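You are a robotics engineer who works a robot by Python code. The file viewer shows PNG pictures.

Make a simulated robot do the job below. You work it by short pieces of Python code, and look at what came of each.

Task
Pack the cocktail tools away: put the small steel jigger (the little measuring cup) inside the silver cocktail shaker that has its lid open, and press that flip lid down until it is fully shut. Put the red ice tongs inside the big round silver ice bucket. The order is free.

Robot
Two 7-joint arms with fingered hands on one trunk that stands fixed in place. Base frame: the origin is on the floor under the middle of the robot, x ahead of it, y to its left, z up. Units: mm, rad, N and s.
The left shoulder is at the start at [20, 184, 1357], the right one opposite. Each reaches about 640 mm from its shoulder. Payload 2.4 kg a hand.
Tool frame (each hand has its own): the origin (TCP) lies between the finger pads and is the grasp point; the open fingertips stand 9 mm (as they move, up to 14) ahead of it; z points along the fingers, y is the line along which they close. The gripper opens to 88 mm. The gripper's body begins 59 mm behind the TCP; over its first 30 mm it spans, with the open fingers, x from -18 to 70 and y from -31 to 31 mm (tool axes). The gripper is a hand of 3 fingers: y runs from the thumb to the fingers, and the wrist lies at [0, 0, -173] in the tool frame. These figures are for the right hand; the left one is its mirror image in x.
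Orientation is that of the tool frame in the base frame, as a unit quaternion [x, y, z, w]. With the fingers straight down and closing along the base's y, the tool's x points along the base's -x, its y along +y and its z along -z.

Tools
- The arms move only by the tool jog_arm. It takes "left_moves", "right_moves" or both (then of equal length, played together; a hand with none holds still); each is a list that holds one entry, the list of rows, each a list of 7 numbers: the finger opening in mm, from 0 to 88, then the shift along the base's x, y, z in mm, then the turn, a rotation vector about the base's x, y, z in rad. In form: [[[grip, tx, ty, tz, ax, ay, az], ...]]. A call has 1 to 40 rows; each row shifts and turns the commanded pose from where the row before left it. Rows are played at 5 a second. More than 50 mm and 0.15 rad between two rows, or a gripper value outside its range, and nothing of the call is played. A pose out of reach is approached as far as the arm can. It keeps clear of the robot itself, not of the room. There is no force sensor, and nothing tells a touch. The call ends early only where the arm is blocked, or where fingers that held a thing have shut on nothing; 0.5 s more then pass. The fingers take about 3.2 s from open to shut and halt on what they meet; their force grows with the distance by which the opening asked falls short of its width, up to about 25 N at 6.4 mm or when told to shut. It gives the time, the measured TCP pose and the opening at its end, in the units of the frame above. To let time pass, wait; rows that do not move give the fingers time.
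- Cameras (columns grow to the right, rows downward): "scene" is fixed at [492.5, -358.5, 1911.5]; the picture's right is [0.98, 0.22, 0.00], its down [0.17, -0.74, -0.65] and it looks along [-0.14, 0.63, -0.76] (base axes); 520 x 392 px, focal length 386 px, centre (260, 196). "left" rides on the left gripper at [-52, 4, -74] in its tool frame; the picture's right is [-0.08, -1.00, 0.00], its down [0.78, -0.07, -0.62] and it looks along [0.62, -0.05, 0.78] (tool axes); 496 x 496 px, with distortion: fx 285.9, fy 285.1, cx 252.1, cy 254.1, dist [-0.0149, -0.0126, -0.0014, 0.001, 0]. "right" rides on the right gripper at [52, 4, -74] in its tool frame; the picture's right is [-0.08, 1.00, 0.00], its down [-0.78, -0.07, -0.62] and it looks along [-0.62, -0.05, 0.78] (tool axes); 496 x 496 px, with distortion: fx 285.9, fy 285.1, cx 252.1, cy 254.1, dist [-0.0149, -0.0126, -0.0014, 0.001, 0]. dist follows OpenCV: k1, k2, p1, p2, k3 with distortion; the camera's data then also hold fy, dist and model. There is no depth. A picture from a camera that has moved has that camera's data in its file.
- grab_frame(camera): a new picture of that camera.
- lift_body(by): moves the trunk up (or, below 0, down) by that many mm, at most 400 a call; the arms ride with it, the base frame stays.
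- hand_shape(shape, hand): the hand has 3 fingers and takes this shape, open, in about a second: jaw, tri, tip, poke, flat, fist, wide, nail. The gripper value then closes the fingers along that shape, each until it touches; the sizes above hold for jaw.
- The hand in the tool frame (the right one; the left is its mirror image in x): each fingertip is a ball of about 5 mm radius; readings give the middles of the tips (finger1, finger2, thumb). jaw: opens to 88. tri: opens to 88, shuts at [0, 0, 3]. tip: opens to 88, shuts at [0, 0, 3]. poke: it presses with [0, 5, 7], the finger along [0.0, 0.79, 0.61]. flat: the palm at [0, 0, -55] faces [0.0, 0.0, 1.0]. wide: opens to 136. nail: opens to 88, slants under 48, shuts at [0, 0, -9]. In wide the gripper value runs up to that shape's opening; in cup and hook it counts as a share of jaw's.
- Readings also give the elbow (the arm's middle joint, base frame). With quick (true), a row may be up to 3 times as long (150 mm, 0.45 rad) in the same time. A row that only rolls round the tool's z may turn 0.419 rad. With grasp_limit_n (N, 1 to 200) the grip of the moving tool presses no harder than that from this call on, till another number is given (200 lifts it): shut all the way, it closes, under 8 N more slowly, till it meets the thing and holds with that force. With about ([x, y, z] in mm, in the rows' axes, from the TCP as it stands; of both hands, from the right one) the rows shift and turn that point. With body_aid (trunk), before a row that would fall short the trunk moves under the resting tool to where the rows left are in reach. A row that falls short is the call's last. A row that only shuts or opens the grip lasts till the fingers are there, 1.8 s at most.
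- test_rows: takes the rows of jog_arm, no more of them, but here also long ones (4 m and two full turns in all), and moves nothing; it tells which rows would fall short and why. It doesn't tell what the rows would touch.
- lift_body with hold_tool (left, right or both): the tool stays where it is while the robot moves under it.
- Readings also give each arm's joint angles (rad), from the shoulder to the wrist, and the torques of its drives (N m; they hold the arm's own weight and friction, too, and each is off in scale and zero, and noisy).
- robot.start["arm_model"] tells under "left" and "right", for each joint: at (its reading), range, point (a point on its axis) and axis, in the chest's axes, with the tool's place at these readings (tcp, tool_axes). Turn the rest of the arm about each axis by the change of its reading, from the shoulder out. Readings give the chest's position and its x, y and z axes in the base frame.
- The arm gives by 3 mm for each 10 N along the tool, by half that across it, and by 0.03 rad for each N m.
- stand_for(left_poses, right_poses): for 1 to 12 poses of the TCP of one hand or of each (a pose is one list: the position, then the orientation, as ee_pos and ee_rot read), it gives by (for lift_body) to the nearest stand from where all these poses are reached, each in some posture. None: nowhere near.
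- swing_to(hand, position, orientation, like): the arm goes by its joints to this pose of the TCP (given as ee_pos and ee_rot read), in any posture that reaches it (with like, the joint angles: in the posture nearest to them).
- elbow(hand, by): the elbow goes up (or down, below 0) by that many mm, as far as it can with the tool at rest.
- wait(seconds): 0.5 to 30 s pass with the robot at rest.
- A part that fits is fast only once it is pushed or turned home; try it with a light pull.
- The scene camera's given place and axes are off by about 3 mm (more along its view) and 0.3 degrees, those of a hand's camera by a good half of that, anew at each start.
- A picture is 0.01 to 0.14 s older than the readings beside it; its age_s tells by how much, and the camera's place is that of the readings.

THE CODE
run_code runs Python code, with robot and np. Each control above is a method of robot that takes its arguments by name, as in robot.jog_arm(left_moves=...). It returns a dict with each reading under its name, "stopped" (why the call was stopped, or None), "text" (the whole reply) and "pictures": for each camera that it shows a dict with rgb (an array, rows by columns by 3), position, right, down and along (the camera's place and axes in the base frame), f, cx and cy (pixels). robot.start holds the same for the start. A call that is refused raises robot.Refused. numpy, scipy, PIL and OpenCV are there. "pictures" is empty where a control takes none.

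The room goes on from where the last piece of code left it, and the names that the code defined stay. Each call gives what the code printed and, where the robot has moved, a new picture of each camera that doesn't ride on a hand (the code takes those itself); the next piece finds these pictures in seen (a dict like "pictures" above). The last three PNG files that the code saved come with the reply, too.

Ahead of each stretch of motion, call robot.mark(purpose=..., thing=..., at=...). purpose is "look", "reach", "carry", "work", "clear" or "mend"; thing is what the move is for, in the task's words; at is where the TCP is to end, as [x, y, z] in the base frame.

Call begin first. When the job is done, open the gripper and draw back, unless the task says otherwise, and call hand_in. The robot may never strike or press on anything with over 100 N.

Request:
begin()

```text
The code runs in /workdir/runs/start0.
t: 0.0
left_ee_pos: [268.4, 322.1, 1367.1]
left_ee_rot: [0.0, 1.0, 0.0, 0.0]
left_width: 87.8
left_shape: jaw
left_fingertips: [[-9.1, 48.5, 3.2], [8.3, 49.5, 3.1], [0.3, -49.9, 3.6]]
left_joint angles: [2.824, -0.141, -0.768, 1.735, 0.333, -1.283, 0.75]
left_joint torques: [2.63, -0.64, -0.87, -2.29, -0.04, 0.03, -0.01]
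left_elbow: [110.8, 168.7, 1577.8]
right_ee_pos: [224.8, 19.1, 1313.1]
right_ee_rot: [-0.001, 1.0, 0.001, 0.0]
right_width: 88.1
right_shape: jaw
right_fingertips: [[8.0, 49.1, 3.9], [-7.6, 49.6, 3.4], [0.1, -50.0, 3.2]]
right_joint angles: [2.676, 0.04, 1.038, 1.868, -0.471, -1.103, -0.363]
right_joint torques: [4.0, 2.02, 1.19, -1.92, -0.02, -0.03, -0.02]
right_elbow: [139.0, -172.7, 1563.5]
trunk travel left (down, up): [-571.0, 259.0]
chest position: [-0.7, 0.2, 1357.2]
chest axes: [[1.0, -0.0002, -0.0002], [0.0002, 1.0, -0.0001], [0.0002, 0.0001, 1.0]]
at 0 s; pictures: scene
```

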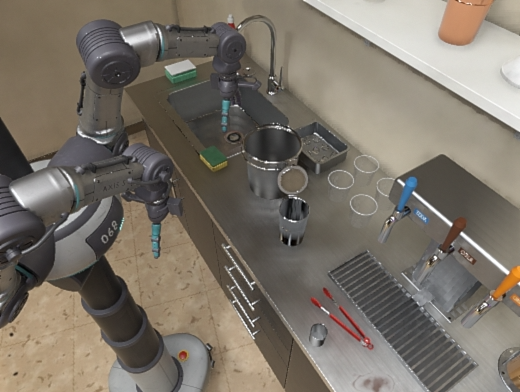

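```python
from PIL import Image
import cv2
print(robot.start.keys())
print(robot.start['arm_model'])
P={}
for c in ['scene','left','right']:
    r=robot.grab_frame(camera=c)
    p=r['pictures'][c]; P[c]=p
    print(c,{k:v for k,v in p.items() if k!='rgb'})
    im=Image.fromarray(p['rgb']); im.resize((im.width*2,im.height*2),Image.LANCZOS).save(c+'.png')
```

```text
dict_keys(['stopped', 'text', 't', 'left_ee_pos', 'left_ee_rot', 'left_width', 'left_shape', 'left_fingertips', 'left_joint angles', 'left_joint torques', 'left_elbow', 'right_ee_pos', 'right_ee_rot', 'right_width', 'right_shape', 'right_fingertips', 'right_joint angles', 'right_joint torques', 'right_elbow', 'trunk travel left (down, up)', 'chest position', 'chest axes', 'pictures', 'arm_model'])
{'left': {'at': [2.82447, -0.14155, -0.76812, 1.73503, 0.33266, -1.28352, 0.74962], 'range': [[-1.15192, 2.96706], [-0.40143, 2.56563], [-2.56563, 2.56563], [0.03491, 2.51327], [-2.86234, 2.86234], [-2.00713, 2.00713], [-3.00197, 3.00197]], 'point': [[19.7, 123.1, 0.2], [19.7, 184.2, 0.2], [41.9, 174.1, 67.8], [112.2, 168.5, 221.8], [169.5, 217.4, 225.6], [267.7, 322.7, 183.1], [267.7, 322.7, 128.1]], 'axis': [[0.0, -1.0, -0.0001], [-0.9502, 0.0, 0.3117], [-0.3086, 0.1411, -0.9407], [-0.6286, 0.7119, 0.313], [-0.6539, -0.7017, 0.283], [0.7317, -0.6817, 0.0003], [-0.0005, -0.0002, 1.0]], 'slides': [False, False, False, False, False, False, False], 'tcp': [267.7, 322.8, 10.0], 'tool_axes': [[-1.0, 0.0004, -0.0005], [0.0004, 1.0, 0.0002], [0.0005, 0.0002, -1.0]]}, 'right': {'at': [2.67611, 0.03962, 1.0383, 1.86837, -0.47141, -1.10322, -0.36285], 'range': [[-1.15192, 2.96706], [-0.40143, 2.56563], [-2.56563, 2.56563], [0.03491, 2.51327], [-2.86234, 2.86234], [-2.00713, 2.00713], [-3.00197, 3.00197]], 'point': [[19.7, -123.3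, 0.2], [19.7, -184.4, 0.2], [51.9, -187.3, 64.3], [139.3, -171.4, 208.6], [176.5, -106.8, 197.7], [224.1, 18.6, 130.1], [224.2, 18.6, 75.1]], 'axis': [[0.0, -1.0, -0.0001], [0.8937, 0.0, -0.4487], [0.4484, -0.0397, 0.893], [-0.7609, 0.5072, 0.4047], [0.3169, 0.8347, -0.4503], [0.9351, -0.3545, 0.001], [0.0011, 0.0002, -1.0]], 'slides': [False, False, False, False, False, False, False], 'tcp': [224.3, 18.6, -43.0], 'tool_axes': [[-1.0, -0.0005, -0.0011], [-0.0005, 1.0, 0.0002], [0.0011, 0.0002, -1.0]]}}
scene {'position': array([ 492.5, -358.5, 1911.5]), 'right': array([0.9756, 0.2197, 0.    ]), 'down': array([ 0.1669, -0.7411, -0.6504]), 'along': array([-0.1429,  0.6345, -0.7596]), 'f': 386.3, 'cx': 260.0, 'cy': 196.0, 'age_s': 0.102}
left {'position': array([ 321.4,  327.5, 1440. ]), 'right': array([ 0.0843, -0.9965, -0.0021]), 'down': array([-0.7815, -0.0675,  0.6202]), 'along': array([-0.6182, -0.0507, -0.7845]), 'f': 285.9, 'cx': 252.1, 'cy': 254.1, 'fy': 285.1, 'dist': array([-0.0149, -0.0126, -0.0014,  0.001 ,  0.    ]), 'model': 'radial', 'age_s': 0.104}
right {'position': array([ 172.7,   23.5, 1388.7]), 'right': array([ 0.0843,  0.9964, -0.0014]), 'down': array([ 0.7797, -0.0651,  0.6228]), 'along': array([ 0.6205, -0.0536, -0.7824]), 'f': 285.9, 'cx': 252.1, 'cy': 254.1, 'fy': 285.1, 'dist': array([-0.0149, -0.0126, -0.0014,  0.001 ,  0.    ]), 'model': 'radial', 'age_s': 0.107}
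at 0 s; pictures: scene.png, left.png, right.png
```

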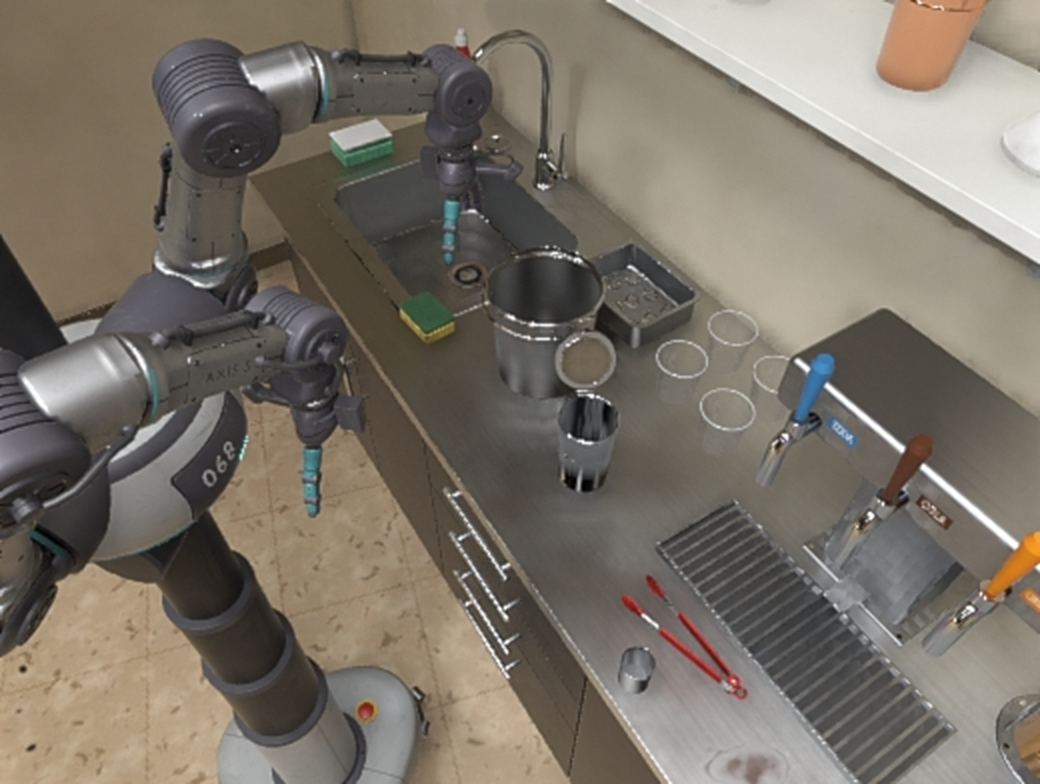

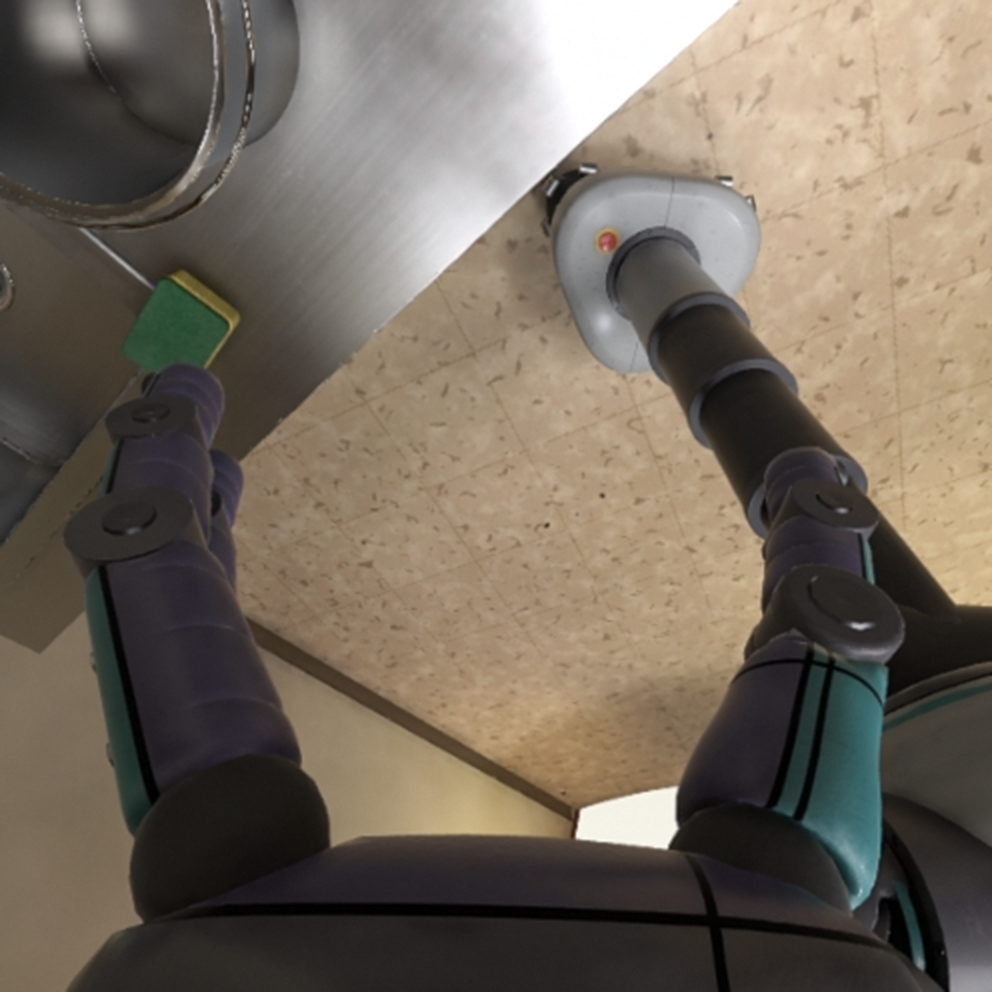

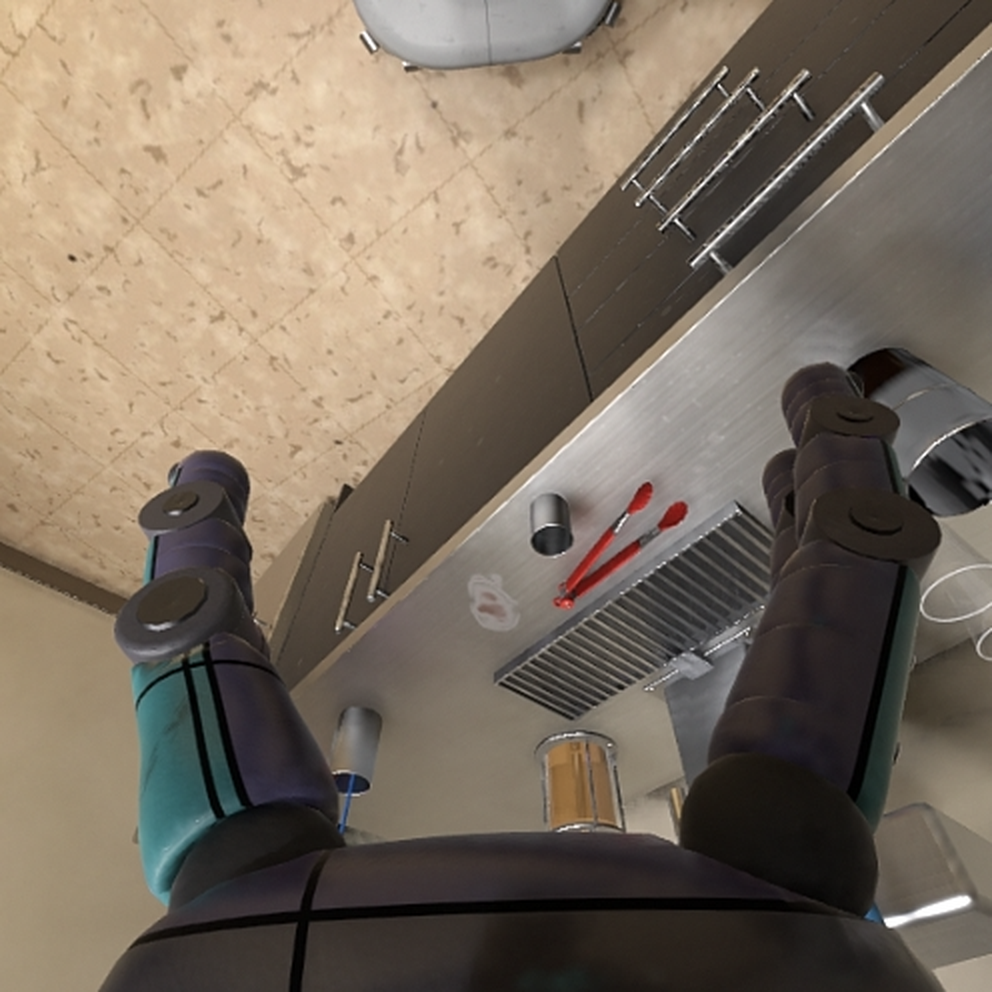

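```python
from PIL import ImageDraw
from scipy.spatial.transform import Rotation as Rot
def ray(p,u,v):
    if 'dist' in p:
        K=np.array([[p['f'],0,p['cx']],[0,p['fy'],p['cy']],[0,0,1.]])
        x,y=cv2.undistortPoints(np.array([[[u,v]]],float),K,np.array(p['dist']))[0,0]
    else:
        x,y=(u-p['cx'])/p['f'],(v-p['cy'])/p['f']
    d=x*np.array(p['right'])+y*np.array(p['down'])+np.array(p['along'])
    return np.array(p['position'],float),d/np.linalg.norm(d)
def proj(p,X):
    X=np.atleast_2d(X)-p['position']
    x=X@p['right']/(X@p['along']); y=X@p['down']/(X@p['along'])
    if 'dist' in p:
        k1,k2,p1,p2,k3=p['dist']; r2=x*x+y*y; s=1+k1*r2+k2*r2**2+k3*r2**3
        x,y=x*s+2*p1*x*y+p2*(r2+2*x*x), y*s+p1*(r2+2*y*y)+2*p2*x*y
    return np.stack([p['cx']+p['f']*x,p['cy']+p.get('fy',p['f'])*y],1)
def onz(p,u,v,z):
    o,d=ray(p,u,v); return o+d*(z-o[2])/d[2]
def tri(*obs):
    A=np.zeros((3,3));b=np.zeros(3);R=[]
    for p,u,v in obs:
        o,d=ray(p,u,v);M=np.eye(3)-np.outer(d,d);A+=M;b+=M@o;R.append((o,M))
    X=np.linalg.solve(A,b); return X.round(1),[round(float(np.linalg.norm(M@(X-o))),1) for o,M in R]
def crop(p,box,s,name,pts=None,grid=10):
    im=Image.fromarray(p['rgb']).crop(box); im=im.resize((im.width*s,im.height*s),Image.BICUBIC)
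    d=ImageDraw.Draw(im)
    for u in range(-(-box[0]//grid)*grid,box[2],grid):
        x=(u-box[0]+.5)*s; d.line([x,0,x,6],fill='yellow'); d.text((x+2,6),str(u),fill='yellow')
    for v in range(-(-box[1]//grid)*grid,box[3],grid):
        y=(v-box[1]+.5)*s; d.line([0,y,6,y],fill='yellow'); d.text((8,y-5),str(v),fill='yellow')
    if pts is not None:
        for u,v in proj(p,np.array(pts)):
            x=(u-box[0]+.5)*s;y=(v-box[1]+.5)*s; d.ellipse([x-1.2,y-1.2,x+1.2,y+1.2],fill='lime')
    im.save(name)
crop(P['scene'],(295,275,385,360),10,'a.png')
crop(P['right'],(255,230,355,315),10,'b.png')
crop(P['scene'],(230,112,330,255),7,'c.png')
```

```text
at 0 s; pictures: a.png, b.png, c.png
```

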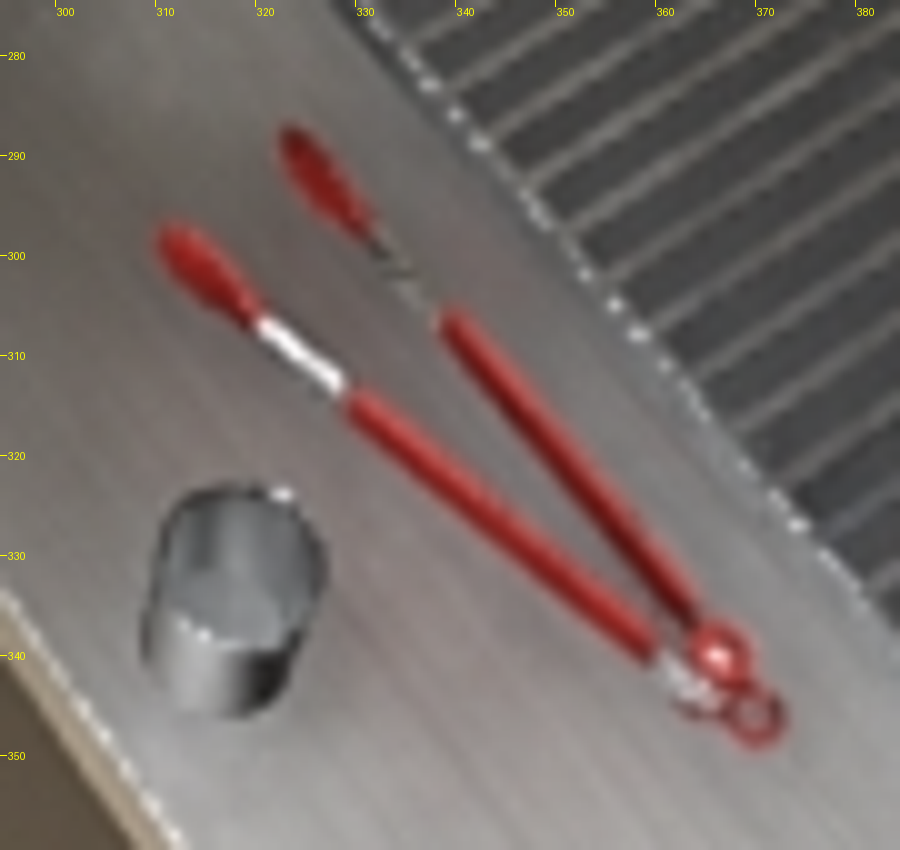

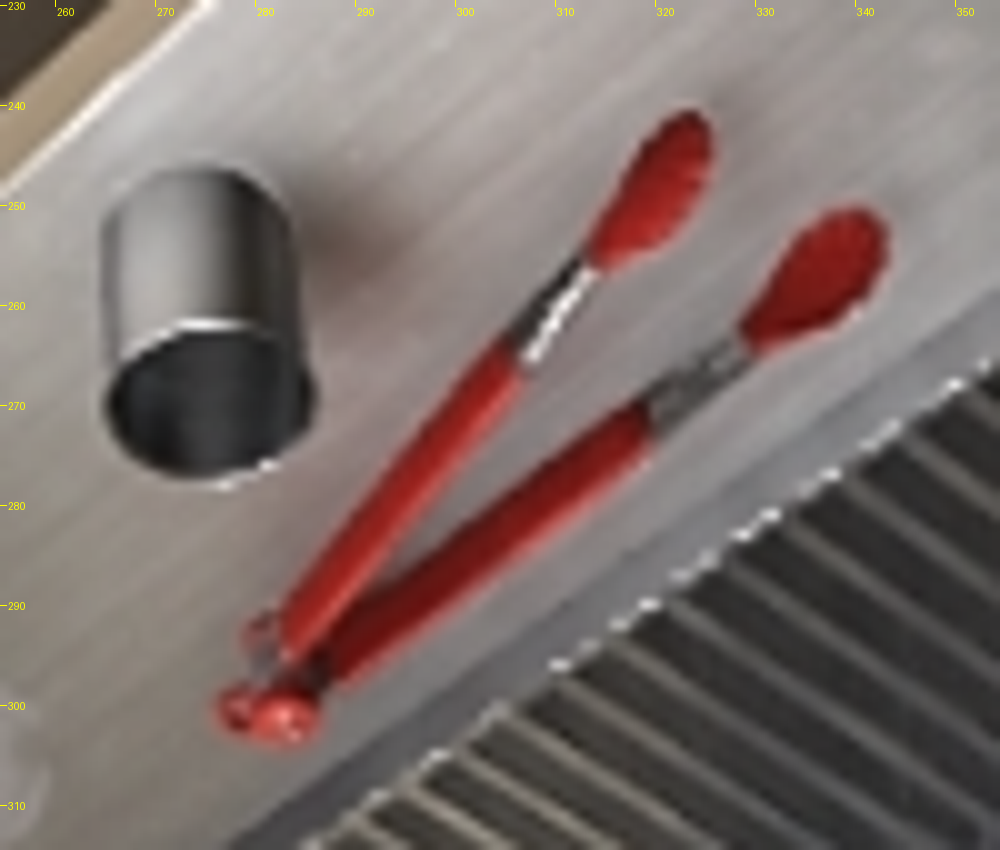

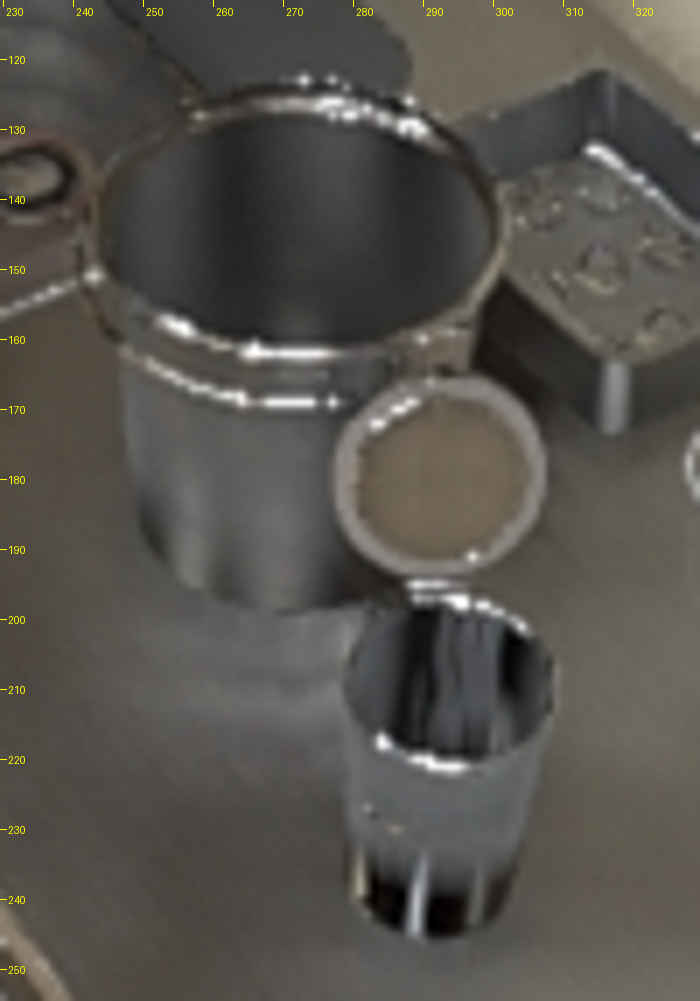

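```python
S,Rr,L=P['scene'],P['right'],P['left']
print('jigger rim',tri((S,318.6,330.7),(Rr,275.5,270)))
print('pivot top',tri((S,366.2,340),(Rr,283,301.3)))
print('ring',tri((S,370,346),(Rr,279,300.5)))
print('tipA',tri((S,311,297.5),(Rr,324.5,241)))
print('tipB',tri((S,323,287.5),(Rr,342,251.5)))
print('sleeveA',tri((S,329.3,314.3),(Rr,305.7,264.8)))
print('sleeveB',tri((S,339,306.2),(Rr,319.3,271.2)))
print('tray corner',tri((S,328.5,272.5),(Rr,369,251)))
print('tray corner2',tri((S,477.5,366),(Rr,286,359.5)))
crop(Rr,(410,160,496,275),9,'a.png')
crop(L,(0,0,165,195),5,'b.png')
crop(S,(190,135,240,180),14,'c.png')
```

```text
jigger rim (array([553.8,  36.4, 963. ]), [1.2, 1.2])
pivot top (array([675.6,  50.6, 937.1]), [2.0, 2.0])
ring (array([688.1,  42.6, 923.1]), [1.4, 1.4])
tipA (array([524. , 140.9, 918.9]), [0.6, 0.6])
tipB (array([553. , 178.3, 920.3]), [0.0, 0.0])
sleeveA (array([578.5, 102.4, 925. ]), [1.0, 1.0])
sleeveB (array([602. , 132.9, 922. ]), [1.3, 1.3])
tray corner (array([564. , 237.2, 909.8]), [1.6, 1.6])
tray corner2 (array([948.5,  54.6, 921.3]), [3.8, 3.8])
at 0 s; pictures: a.png, b.png, c.png
```

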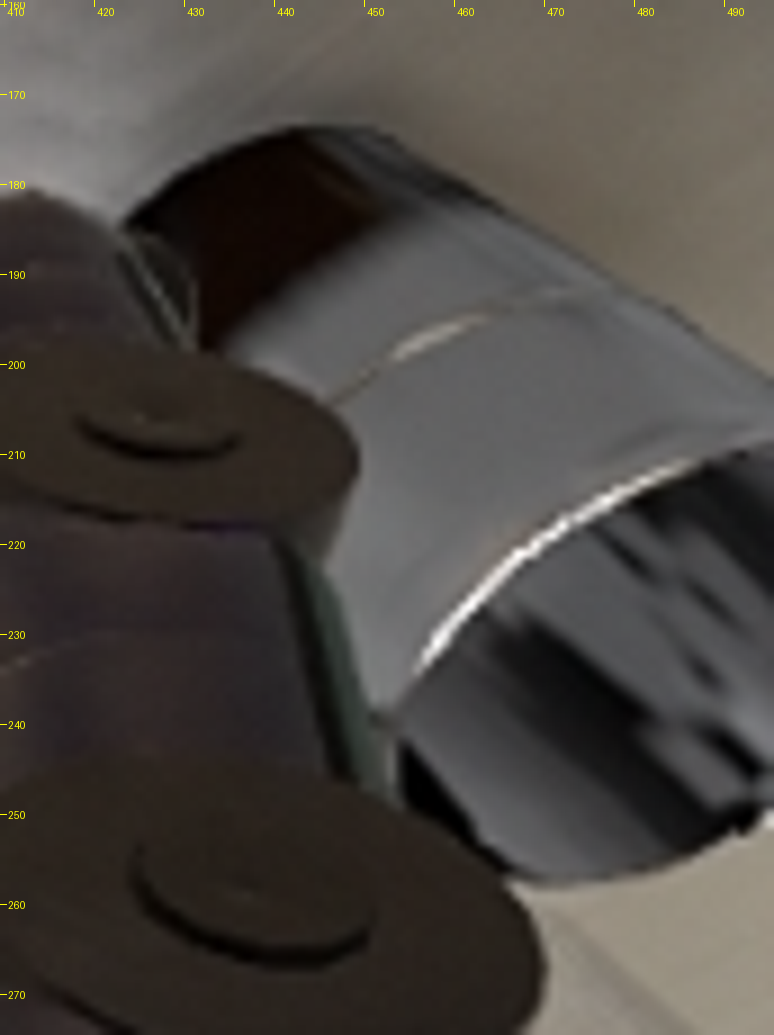

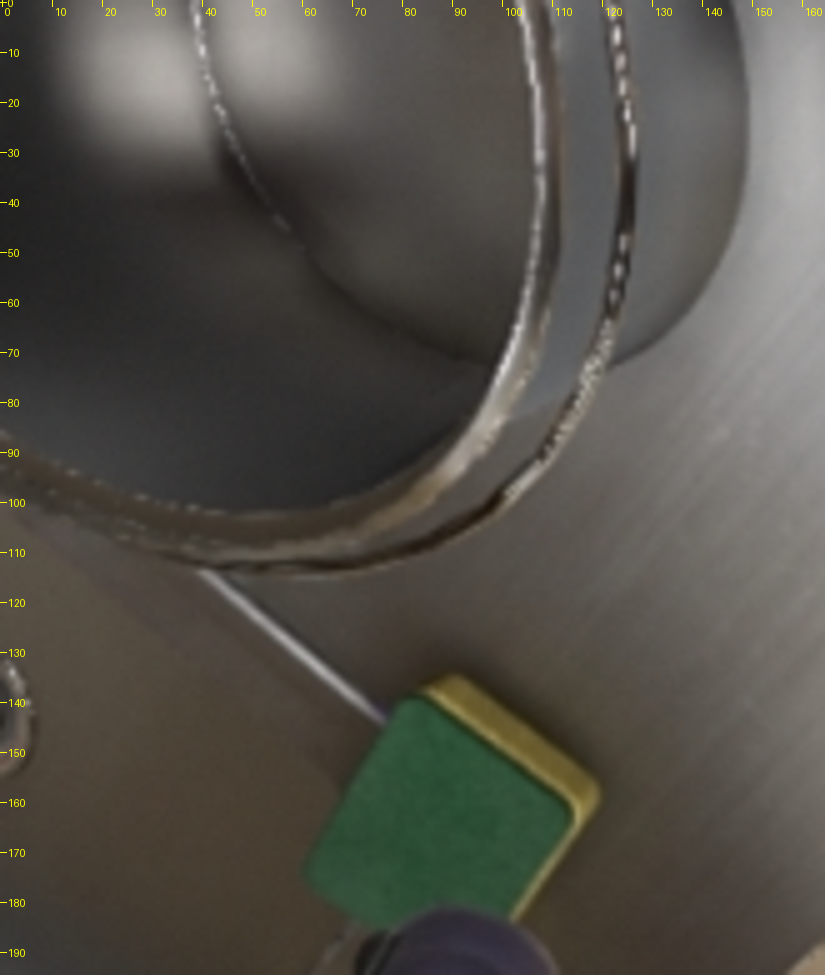

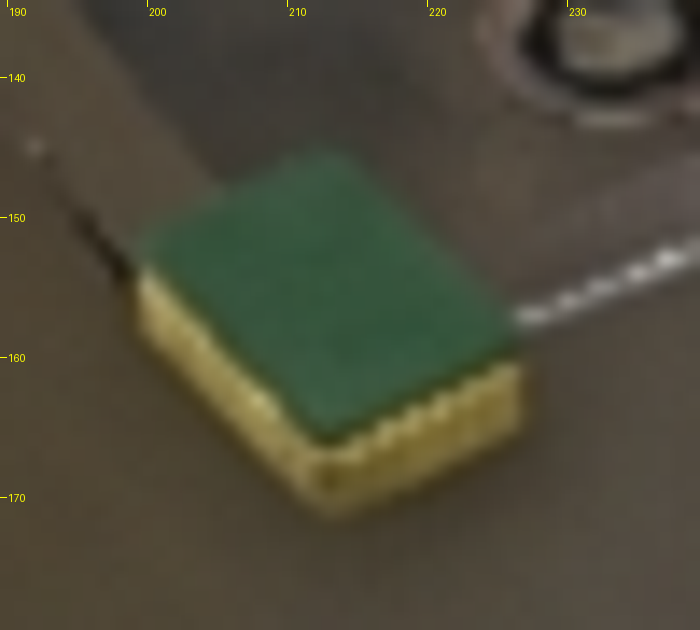

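```python
from scipy.optimize import least_squares
def fitcirc(obs,x0,fixz=None):
    def res(x):
        z=x[2] if fixz is None else fixz
        out=[]
        for p,pts in obs:
            for u,v in pts:
                q=onz(p,u,v,z); out.append(np.hypot(q[0]-x[0],q[1]-x[1])-x[3])
        return out
    s=least_squares(res,x0); return s.x.round(1),np.round(s.fun,1)
def circ(c,r,n=48,e1=(1,0,0),e2=(0,1,0)):
    t=np.linspace(0,2*np.pi,n,endpoint=False)
    return np.array(c)[None,:3]+r*(np.cos(t)[:,None]*np.array(e1)+np.sin(t)[:,None]*np.array(e2))
shS=[(279,209),(284,217.5),(293,221),(302,219),(308.5,209),(304,201),(295,197.5),(284,200)]
shR=[(457,233),(462,225),(470,218.5),(480,213),(490,209.7),(453.5,241),(466,257),(475,257.5),(485,255.3),(494,251)]
print('shaker rim',fitcirc([(S,shS),(Rr,shR)],[450,250,1050,42]))
print('shaker base',fitcirc([(S,[(280,240),(284,243.7),(291,245.5),(298,244),(302,240)]),(Rr,[(424,183.5),(430,178),(437,175),(445,173.5),(451,174)])],[450,250,908,35]))
buS=[(243.3,145),(246,152),(255,158),(266,161.5),(276,162),(288,159.3),(297,153),(301,144),(297,135),(289,129.5),(277,126.5),(266,126.3),(254,130),(246,137)]
buL=[(106,0),(109,30),(107,55),(100,77),(90,94),(70,104),(50,106),(25,101.5),(0,91)]
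print('bucket rim',fitcirc([(S,buS),(L,buL)],[350,450,1080,90]))
print('bucket base',fitcirc([(S,[(250,186),(254,193),(262,197.5),(271,199),(280,197.5)]),(L,[(146,0),(149.5,25),(146,47),(136,63),(124,72)])],[350,450,908,75]))
print('jig rim',fitcirc([(S,[(310.3,331),(312,325.7),(318,323),(323,324),(327.3,331),(324,337),(318,339),(313,337)]),(Rr,[(265,270),(268,264.3),(275,262),(282,263.7),(286,269.5),(282,275.5),(276,278),(268,275.7)])],[554,36,963,22]))
print('jig base',fitcirc([(S,[(308.8,339),(311,344),(317,346.2),(322,344)]),(Rr,[(265,252),(268,248.3),(274,246.2),(280,247.5),(283.5,251)])],[554,36,908,22]))
print('sponge',tri((S,213,171.5),(L,119.5,157)),tri((S,226.7,165),(L,91,134.3)))
print('edge',[onz(S,u,v,907).round() for u,v in [(296,335),(312,359),(212,219)]],[onz(Rr,u,v,907).round() for u,v in [(255,248.5),(275,230)]])
```

```text
shaker rim (array([ 314.8, -549.3, 1548. ,  507. ]), array([ -8.7, -17.2, -16.4,  -8.3,   9.2,  17.6,  17.1,   6.9,   8.3,
         4.2,  -1.2,  -7.5, -13.4,  11.8,   8. ,   2.8,  -3.5,  -9.7]))
shaker base (array([  79604.1, -198010.3,     808. ,  213609.5]), array([ 13. ,  -4. , -14.8, -12.7,   1.1, -24.5, -11.2,   3.2,  19.1,
        30.8]))
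bucket rim (array([ 325.2,  557.7, 1084. ,   88.8]), array([ 2.8,  2.7, -2.3, -3.1, -2.6, -0.9,  0.8,  3.8,  2.8,  0. , -3.9,
       -3. , -1.8, -0.1,  0.5, -0.6, -0.6,  0.1,  2.4,  1.1,  0.2,  0.1,
        1.6]))
bucket base (array([-4.3921580e+05, -1.1963519e+06,  9.0800000e+02,  1.2749959e+06]), array([  7.4, -12.1, -14.3,  -3.3,  19. ,   4.1,  -7.6,  -9.2,   0.5,
        15.5]))
jig rim (array([554. ,  35.8, 963.4,  20.9]), array([ 0.7, -0.7, -1.8, -0.6, -0.2, -1.3,  0.8,  2.1, -1.5, -0.6, -0.2,
        0.3,  1.5,  0.7,  1.4, -0.7]))
jig base (array([553.9,  37.1, 913.4,  21.4]), array([-0.3,  1.9,  1. , -0.7, -1.4, -0.8, -0. ,  0.1,  0.2]))
sponge (array([108.2, 566.5, 896.5]), [0.3, 0.3]) (array([146.7, 612.4, 894. ]), [0.0, 0.0])
edge [array([501.,  34., 907.]), array([550., -17., 907.]), array([173., 350., 907.])] [array([540.,  -2., 907.]), array([496.,  42., 907.])]
at 0 s; pictures: none, as the robot has not moved
```

```python
print(tri((S,293.7,209),(Rr,485,232)))
print('shaker rim',fitcirc([(S,shS),(Rr,shR)],[430,310,1050,42]))
print('shaker base',fitcirc([(S,[(280,240),(284,243.7),(291,245.5),(298,244),(302,240)]),(Rr,[(424,183.5),(430,178),(437,175),(445,173.5),(451,174)])],[430,315,908,35]))
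print('bucket base',fitcirc([(S,[(250,186),(254,193),(262,197.5),(271,199),(280,197.5)]),(L,[(146,0),(149.5,25),(146,47),(136,63),(124,72)])],[325,557,905,75]))
for n,(u,v) in dict(hinge=(292,195.3),lidc=(292.5,179.5),lidtop=(292.5,165.3),lidl=(277.3,180),lidr=(307.5,178)).items():
    print(n,[onz(S,u,v,z).round() for z in (1040,1060,1080,1100,1120,1140)])
```

```text
(array([ 434.2,  343.3, 1042.3]), [1.9, 1.9])
shaker rim (array([ 434.7,  336.6, 1050.3,   42.5]), array([-0.3,  1.3,  2.7,  0.9, -0.4, -0.7, -1.2, -1.5, -2.8, -0.1,  0.3,
        0.9,  1.5, -2.8, -1.6,  0.2,  1.6,  1.8]))
shaker base (array([434.1, 335.1, 921.7,  39.7]), array([-0.3,  0.5,  0.4,  0.5, -0.6, -1.4,  0.5,  0.1,  0.1,  0.2]))
bucket base (array([325.2, 559.1, 897.3,  76.9]), array([-1.2,  0.5,  0.1,  0.1, -0.3,  0.4, -0.3, -0.2, -0.3,  1.2]))
hinge [array([ 421.,  393., 1040.]), array([ 422.,  376., 1060.]), array([ 424.,  359., 1080.]), array([ 426.,  341., 1100.]), array([ 427.,  324., 1120.]), array([ 429.,  307., 1140.])]
lidc [array([ 412.,  457., 1040.]), array([ 413.,  438., 1060.]), array([ 415.,  419., 1080.]), array([ 417.,  401., 1100.]), array([ 419.,  382., 1120.]), array([ 421.,  363., 1140.])]
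lidtop [array([ 401.,  518., 1040.]), array([ 403.,  498., 1060.]), array([ 405.,  478., 1080.]), array([ 408.,  458., 1100.]), array([ 410.,  437., 1120.]), array([ 412.,  417., 1140.])]
lidl [array([ 366.,  444., 1040.]), array([ 369.,  426., 1060.]), array([ 372.,  408., 1080.]), array([ 375.,  389., 1100.]), array([ 378.,  371., 1120.]), array([ 381.,  352., 1140.])]
lidr [array([ 456.,  473., 1040.]), array([ 457.,  454., 1060.]), array([ 457.,  435., 1080.]), array([ 458.,  416., 1100.]), array([ 459.,  397., 1120.]), array([ 460.,  378., 1140.])]
at 0 s; pictures: none, as the robot has not moved
```

```python
st=robot.start
def toolframe(st,h='left'):
    return np.array(st[h+'_ee_pos']),Rot.from_quat(st[h+'_ee_rot']).as_matrix()
def on_toolx(p,st,u,v,x):
    t,R=toolframe(st); o,d=ray(p,u,v); o=R.T@(o-t); d=R.T@d
    return (o+d*(x-o[0])/d[0]).round(1)
for n,(u,v,x) in dict(f_d=(74,207.5,-17),f_m=(64,261,-18),f_b=(115,420,-18),t_d=(416,251,-9),t_m=(420,304,-10),t_b=(385,435,-10)).items():
    print(n,on_toolx(L,st,u,v,x))
AM=st['arm_model']['left']
def fk(q,AM=AM):
    R=np.eye(3);t=np.zeros(3);pts=[]
    for i in range(7):
        p=np.array(AM['point'][i]);a=np.array(AM['axis'][i]);a=a/np.linalg.norm(a)
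        pts.append(R@p+t)
        Ri=Rot.from_rotvec(a*(q[i]-AM['at'][i])).as_matrix()
        t=t+R@(p-Ri@p);R=R@Ri
    return R@np.array(AM['tcp'])+t,R@np.array(AM['tool_axes']).T,np.array(pts)
for e in [0.035,0.15,0.25,0.35,0.5,0.7]:
    q=list(AM['at']);q[3]=e;_,_,pts=fk(q);print(e,np.linalg.norm(pts[5]-pts[1]))
def ori(az,tilt,roll=0):
    # z points to azimuth az (deg), tilted from straight down by tilt; left camera on the upper/far side
    return Rot.from_euler('z',az,degrees=True)*Rot.from_euler('y',-tilt,degrees=True)*Rot.from_quat([0,1,0,0])*Rot.from_euler('z',roll,degrees=True)
print(ori(-15,40).as_matrix().round(2))
def sf(*poses):
    r=robot.stand_for(left_poses=[list(map(float,p))+list(map(float,o.as_quat())) for p,o in poses]); return r['text']
for tl in (30,35,38,42,46,50):
    print('jig',tl,sf(([554,36,955],ori(-15,tl))))
for az in (-38,-30,-20):
  for tl in (50,55,60,65,70):
    print('tongs',az,tl,sf(([600,110,918],ori(az,tl))))
```

```text
f_d [-17.   44.4 -14.2]
f_m [-18.   36.2 -34.2]
f_b [-18.   17.7 -59.9]
t_d [ -9.  -43.5 -10.8]
t_m [-10.  -34.2 -31.8]
t_b [-10.  -17.  -57.6]
0.035 460.88841168200634
0.15 462.6819798232478
0.25 463.0005111990038
0.35 462.1635832649535
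0.5 458.7470949490261
0.7 450.1915405795054
[[-0.74  0.26  0.62]
 [ 0.2   0.97 -0.17]
 [-0.64  0.   -0.77]]
jig 30 by: None
jig 35 by: None
jig 38 by: None
jig 42 by: -300.0
jig 46 by: -300.0
jig 50 by: -300.0
tongs -38 50 by: None
tongs -38 55 by: None
tongs -38 60 by: None
tongs -38 65 by: None
tongs -38 70 by: None
tongs -30 50 by: None
tongs -30 55 by: None
tongs -30 60 by: None
tongs -30 65 by: None
tongs -30 70 by: -400.0
tongs -20 50 by: None
tongs -20 55 by: None
tongs -20 60 by: None
tongs -20 65 by: -300.0
tongs -20 70 by: -400.0
at 0 s; pictures: scene
```

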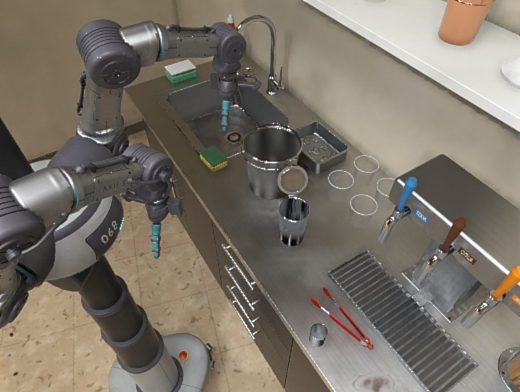

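```python
from scipy.spatial.transform import Slerp
from scipy.interpolate import PchipInterpolator
cur=dict(p=np.array(st['left_ee_pos'],float),R=Rot.from_quat(st['left_ee_rot']),g=88.)
last=st
def plan(wps,step=32,astep=0.11,start=None,ease=True):
    s0=start or cur
    ps=[s0['p']]+[np.array(w[0],float) for w in wps]; Rs=[s0['R']]+[w[1] for w in wps]; gs=[s0['g']]+[w[2] for w in wps]
    s=[0]
    for i in range(1,len(ps)):
        s.append(s[-1]+max(np.linalg.norm(ps[i]-ps[i-1])/step,(Rs[i]*Rs[i-1].inv()).magnitude()/astep,abs(gs[i]-gs[i-1])/6.,1e-3))
    s=np.array(s); f=PchipInterpolator(s,np.array(ps)); sl=Slerp(s,Rot.concatenate(Rs))
    n=int(np.ceil(s[-1]))+(1 if ease else 0)
    w=np.ones(n)
    if ease and n>2: w[0]=w[-1]=0.5
    u=np.cumsum(w)/w.sum()*s[-1]; u[-1]=s[-1]
    rows=[];p,R=ps[0],Rs[0]
    for x in u:
        p2,R2=f(x),sl(x)
        rows.append([float(np.interp(x,s,gs))]+list(map(float,p2-p))+list(map(float,(R2*R.inv()).as_rotvec())));p,R=p2,R2
    return rows,dict(p=ps[-1],R=Rs[-1],g=gs[-1])
def show(r):
    print('t',r['t'],'stopped',r['stopped'])
    for k in ['left_ee_pos','left_ee_rot','left_width','left_fingertips','left_joint angles','left_joint torques','left_elbow','chest position']: print(' ',k,np.array(r[k]).tolist())
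def go(wps,step=32,astep=0.11,ease=True,**kw):
    global cur,last
    rows,end=plan(wps,step,astep,ease=ease)
    r=robot.jog_arm(left_moves=[rows],**kw); last=r
    cur=end
    if r['stopped'] or np.linalg.norm(np.array(r['left_ee_pos'])-end['p'])>4: print('!!',r['text'])
    show(r); return r
def test(wps,**kw):
    rows,end=plan(wps,**kw); print(len(rows),robot.test_rows(left_moves=[rows])['text'])
def snap(c,name=None,s=2):
    p=robot.grab_frame(camera=c)['pictures'][c]
    if name:
        im=Image.fromarray(p['rgb']); im.resize((im.width*s,im.height*s),Image.LANCZOS).save(name)
    return p
test([([520,48,1310],ori(-15,40),74)])
test([([520,48,1310],ori(-15,40),74),([553,36,1233],ori(-15,40),74)])
test([([520,48,1310],ori(-15,40),74),([553,36,1233],ori(-15,36),74)])
```

```text
13 every row is in reach
left fingertips at the last pose, as now bent (base frame): [[541.0, 94.0, 1312.0], [529.0, 98.0, 1302.0], [509.0, 0.0, 1307.0]]
16 every row is in reach
left fingertips at the last pose, as now bent (base frame): [[573.0, 82.0, 1236.0], [561.0, 85.0, 1226.0], [542.0, -12.0, 1231.0]]
16 every row is in reach
left fingertips at the last pose, as now bent (base frame): [[573.0, 82.0, 1235.0], [561.0, 85.0, 1226.0], [541.0, -12.0, 1231.0]]
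at 0 s; pictures: scene
```

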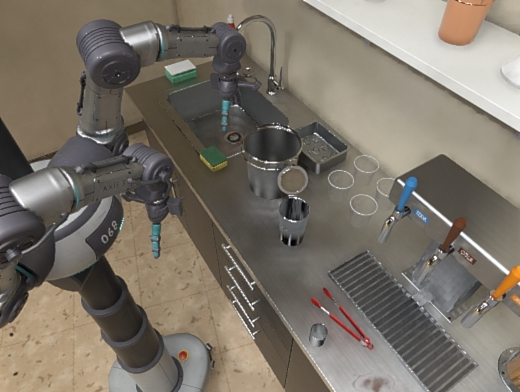

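```python
robot.mark(purpose='reach',thing='small steel jigger',at=[554,36,953])
go([([395,190,1340],ori(-6,27),82)])
L1=snap('left','a.png')
go([([520,48,1310],ori(-15,39),74)])
L2=snap('left','b.png')
```

```text
t 1.9 stopped None
  left_ee_pos [393.8, 192.0, 1339.0]
  left_ee_rot [0.05, 0.971, -0.012, 0.234]
  left_width 83.1
  left_fingertips [[-8.3, 44.9, 3.3], [7.6, 45.1, 4.2], [0.2, -46.0, 3.8]]
  left_joint angles [2.815, -0.258, -0.298, 1.808, 0.703, -0.714, 0.873]
  left_joint torques [3.51, 1.24, -1.04, -2.67, -0.06, 0.05, 0.01]
  left_elbow [118.8, 128.6, 1569.5]
  chest position [-0.7, 0.1, 1356.9]
t 3.9 stopped None
  left_ee_pos [518.3, 48.4, 1309.8]
  left_ee_rot [0.122, 0.935, -0.043, 0.331]
  left_width 73.6
  left_fingertips [[-8.3, 41.5, 4.3], [7.9, 41.7, 5.2], [0.0, -42.5, 2.6]]
  left_joint angles [2.351, -0.291, 0.026, 1.129, 0.328, -0.529, 1.379]
  left_joint torques [5.15, 2.04, -0.47, -2.34, 0.03, 0.29, -0.05]
  left_elbow [204.1, 116.3, 1499.6]
  chest position [-0.7, 0.2, 1357.4]
at 4 s; pictures: scene, a.png, b.png
```

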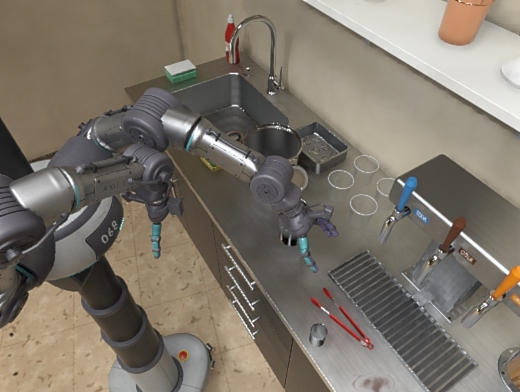

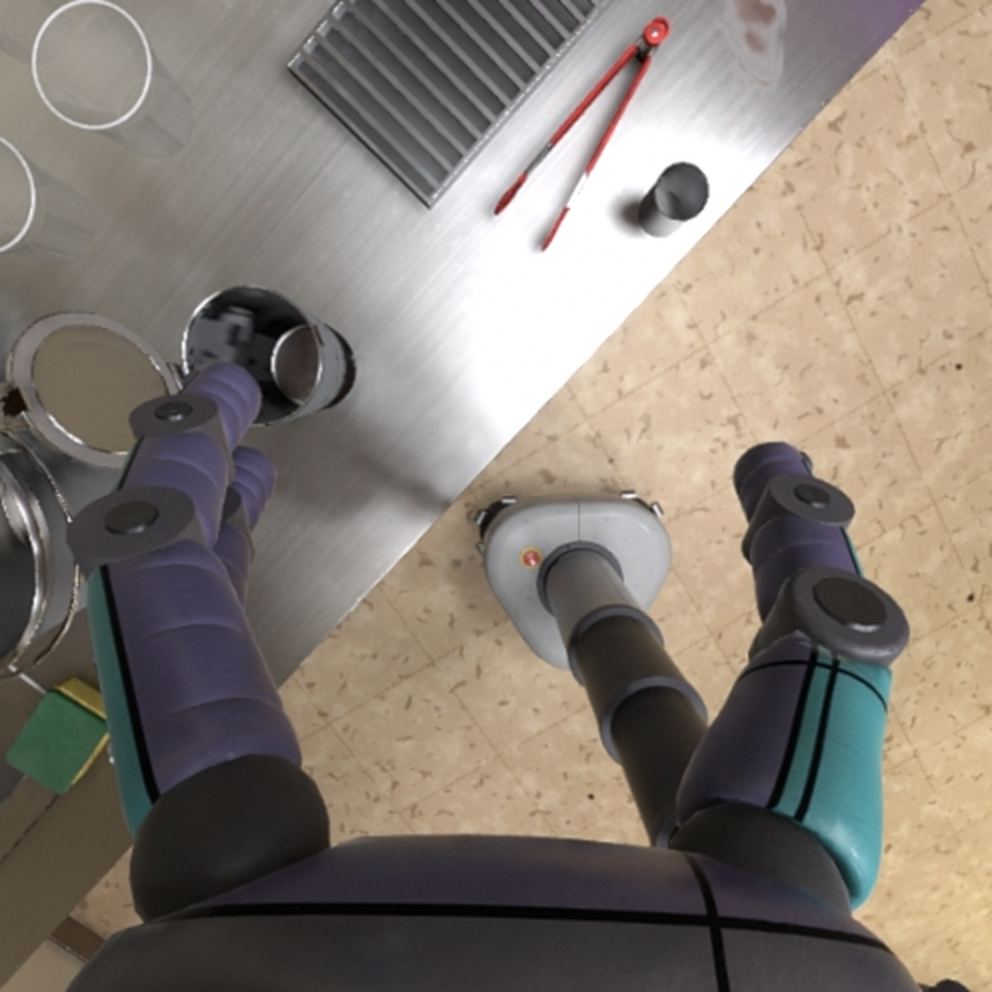

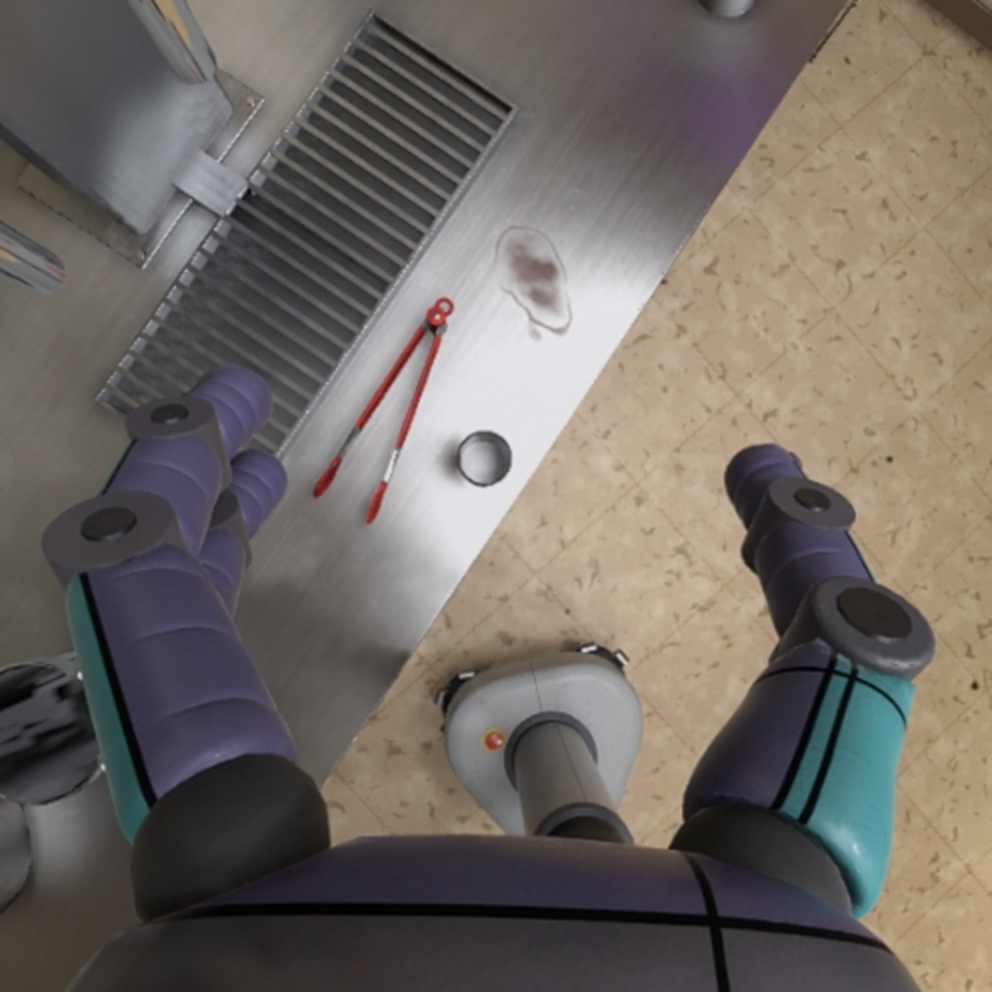

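```python
def body(by,**kw):
    global last
    z0=last['chest position'][2]
    r=robot.lift_body(by=by,**kw); last=r
    if 'hold_tool' not in kw: cur['p']=cur['p']+np.array([0,0,by])
    if r['stopped']: print(r['text'])
    show(r); print(' right',r['right_ee_pos']); return r
body(-280)
L3=snap('left','a.png')
crop(L1,(0,130,190,250),6,'b.png')
```

```text
t 7.9 stopped None
  left_ee_pos [519.0, 48.7, 1030.8]
  left_ee_rot [0.121, 0.935, -0.043, 0.331]
  left_width 73.6
  left_fingertips [[-8.3, 41.5, 4.3], [7.9, 41.7, 5.2], [0.0, -42.5, 2.6]]
  left_joint angles [2.356, -0.291, 0.028, 1.134, 0.328, -0.527, 1.379]
  left_joint torques [4.55, 2.09, -0.52, -2.34, -0.04, 0.3, -0.04]
  left_elbow [199.4, 114.0, 1219.9]
  chest position [0.5, -0.1, 1077.4]
 right [225.2, 18.9, 1035.4]
at 8 s; pictures: scene, a.png, b.png
```

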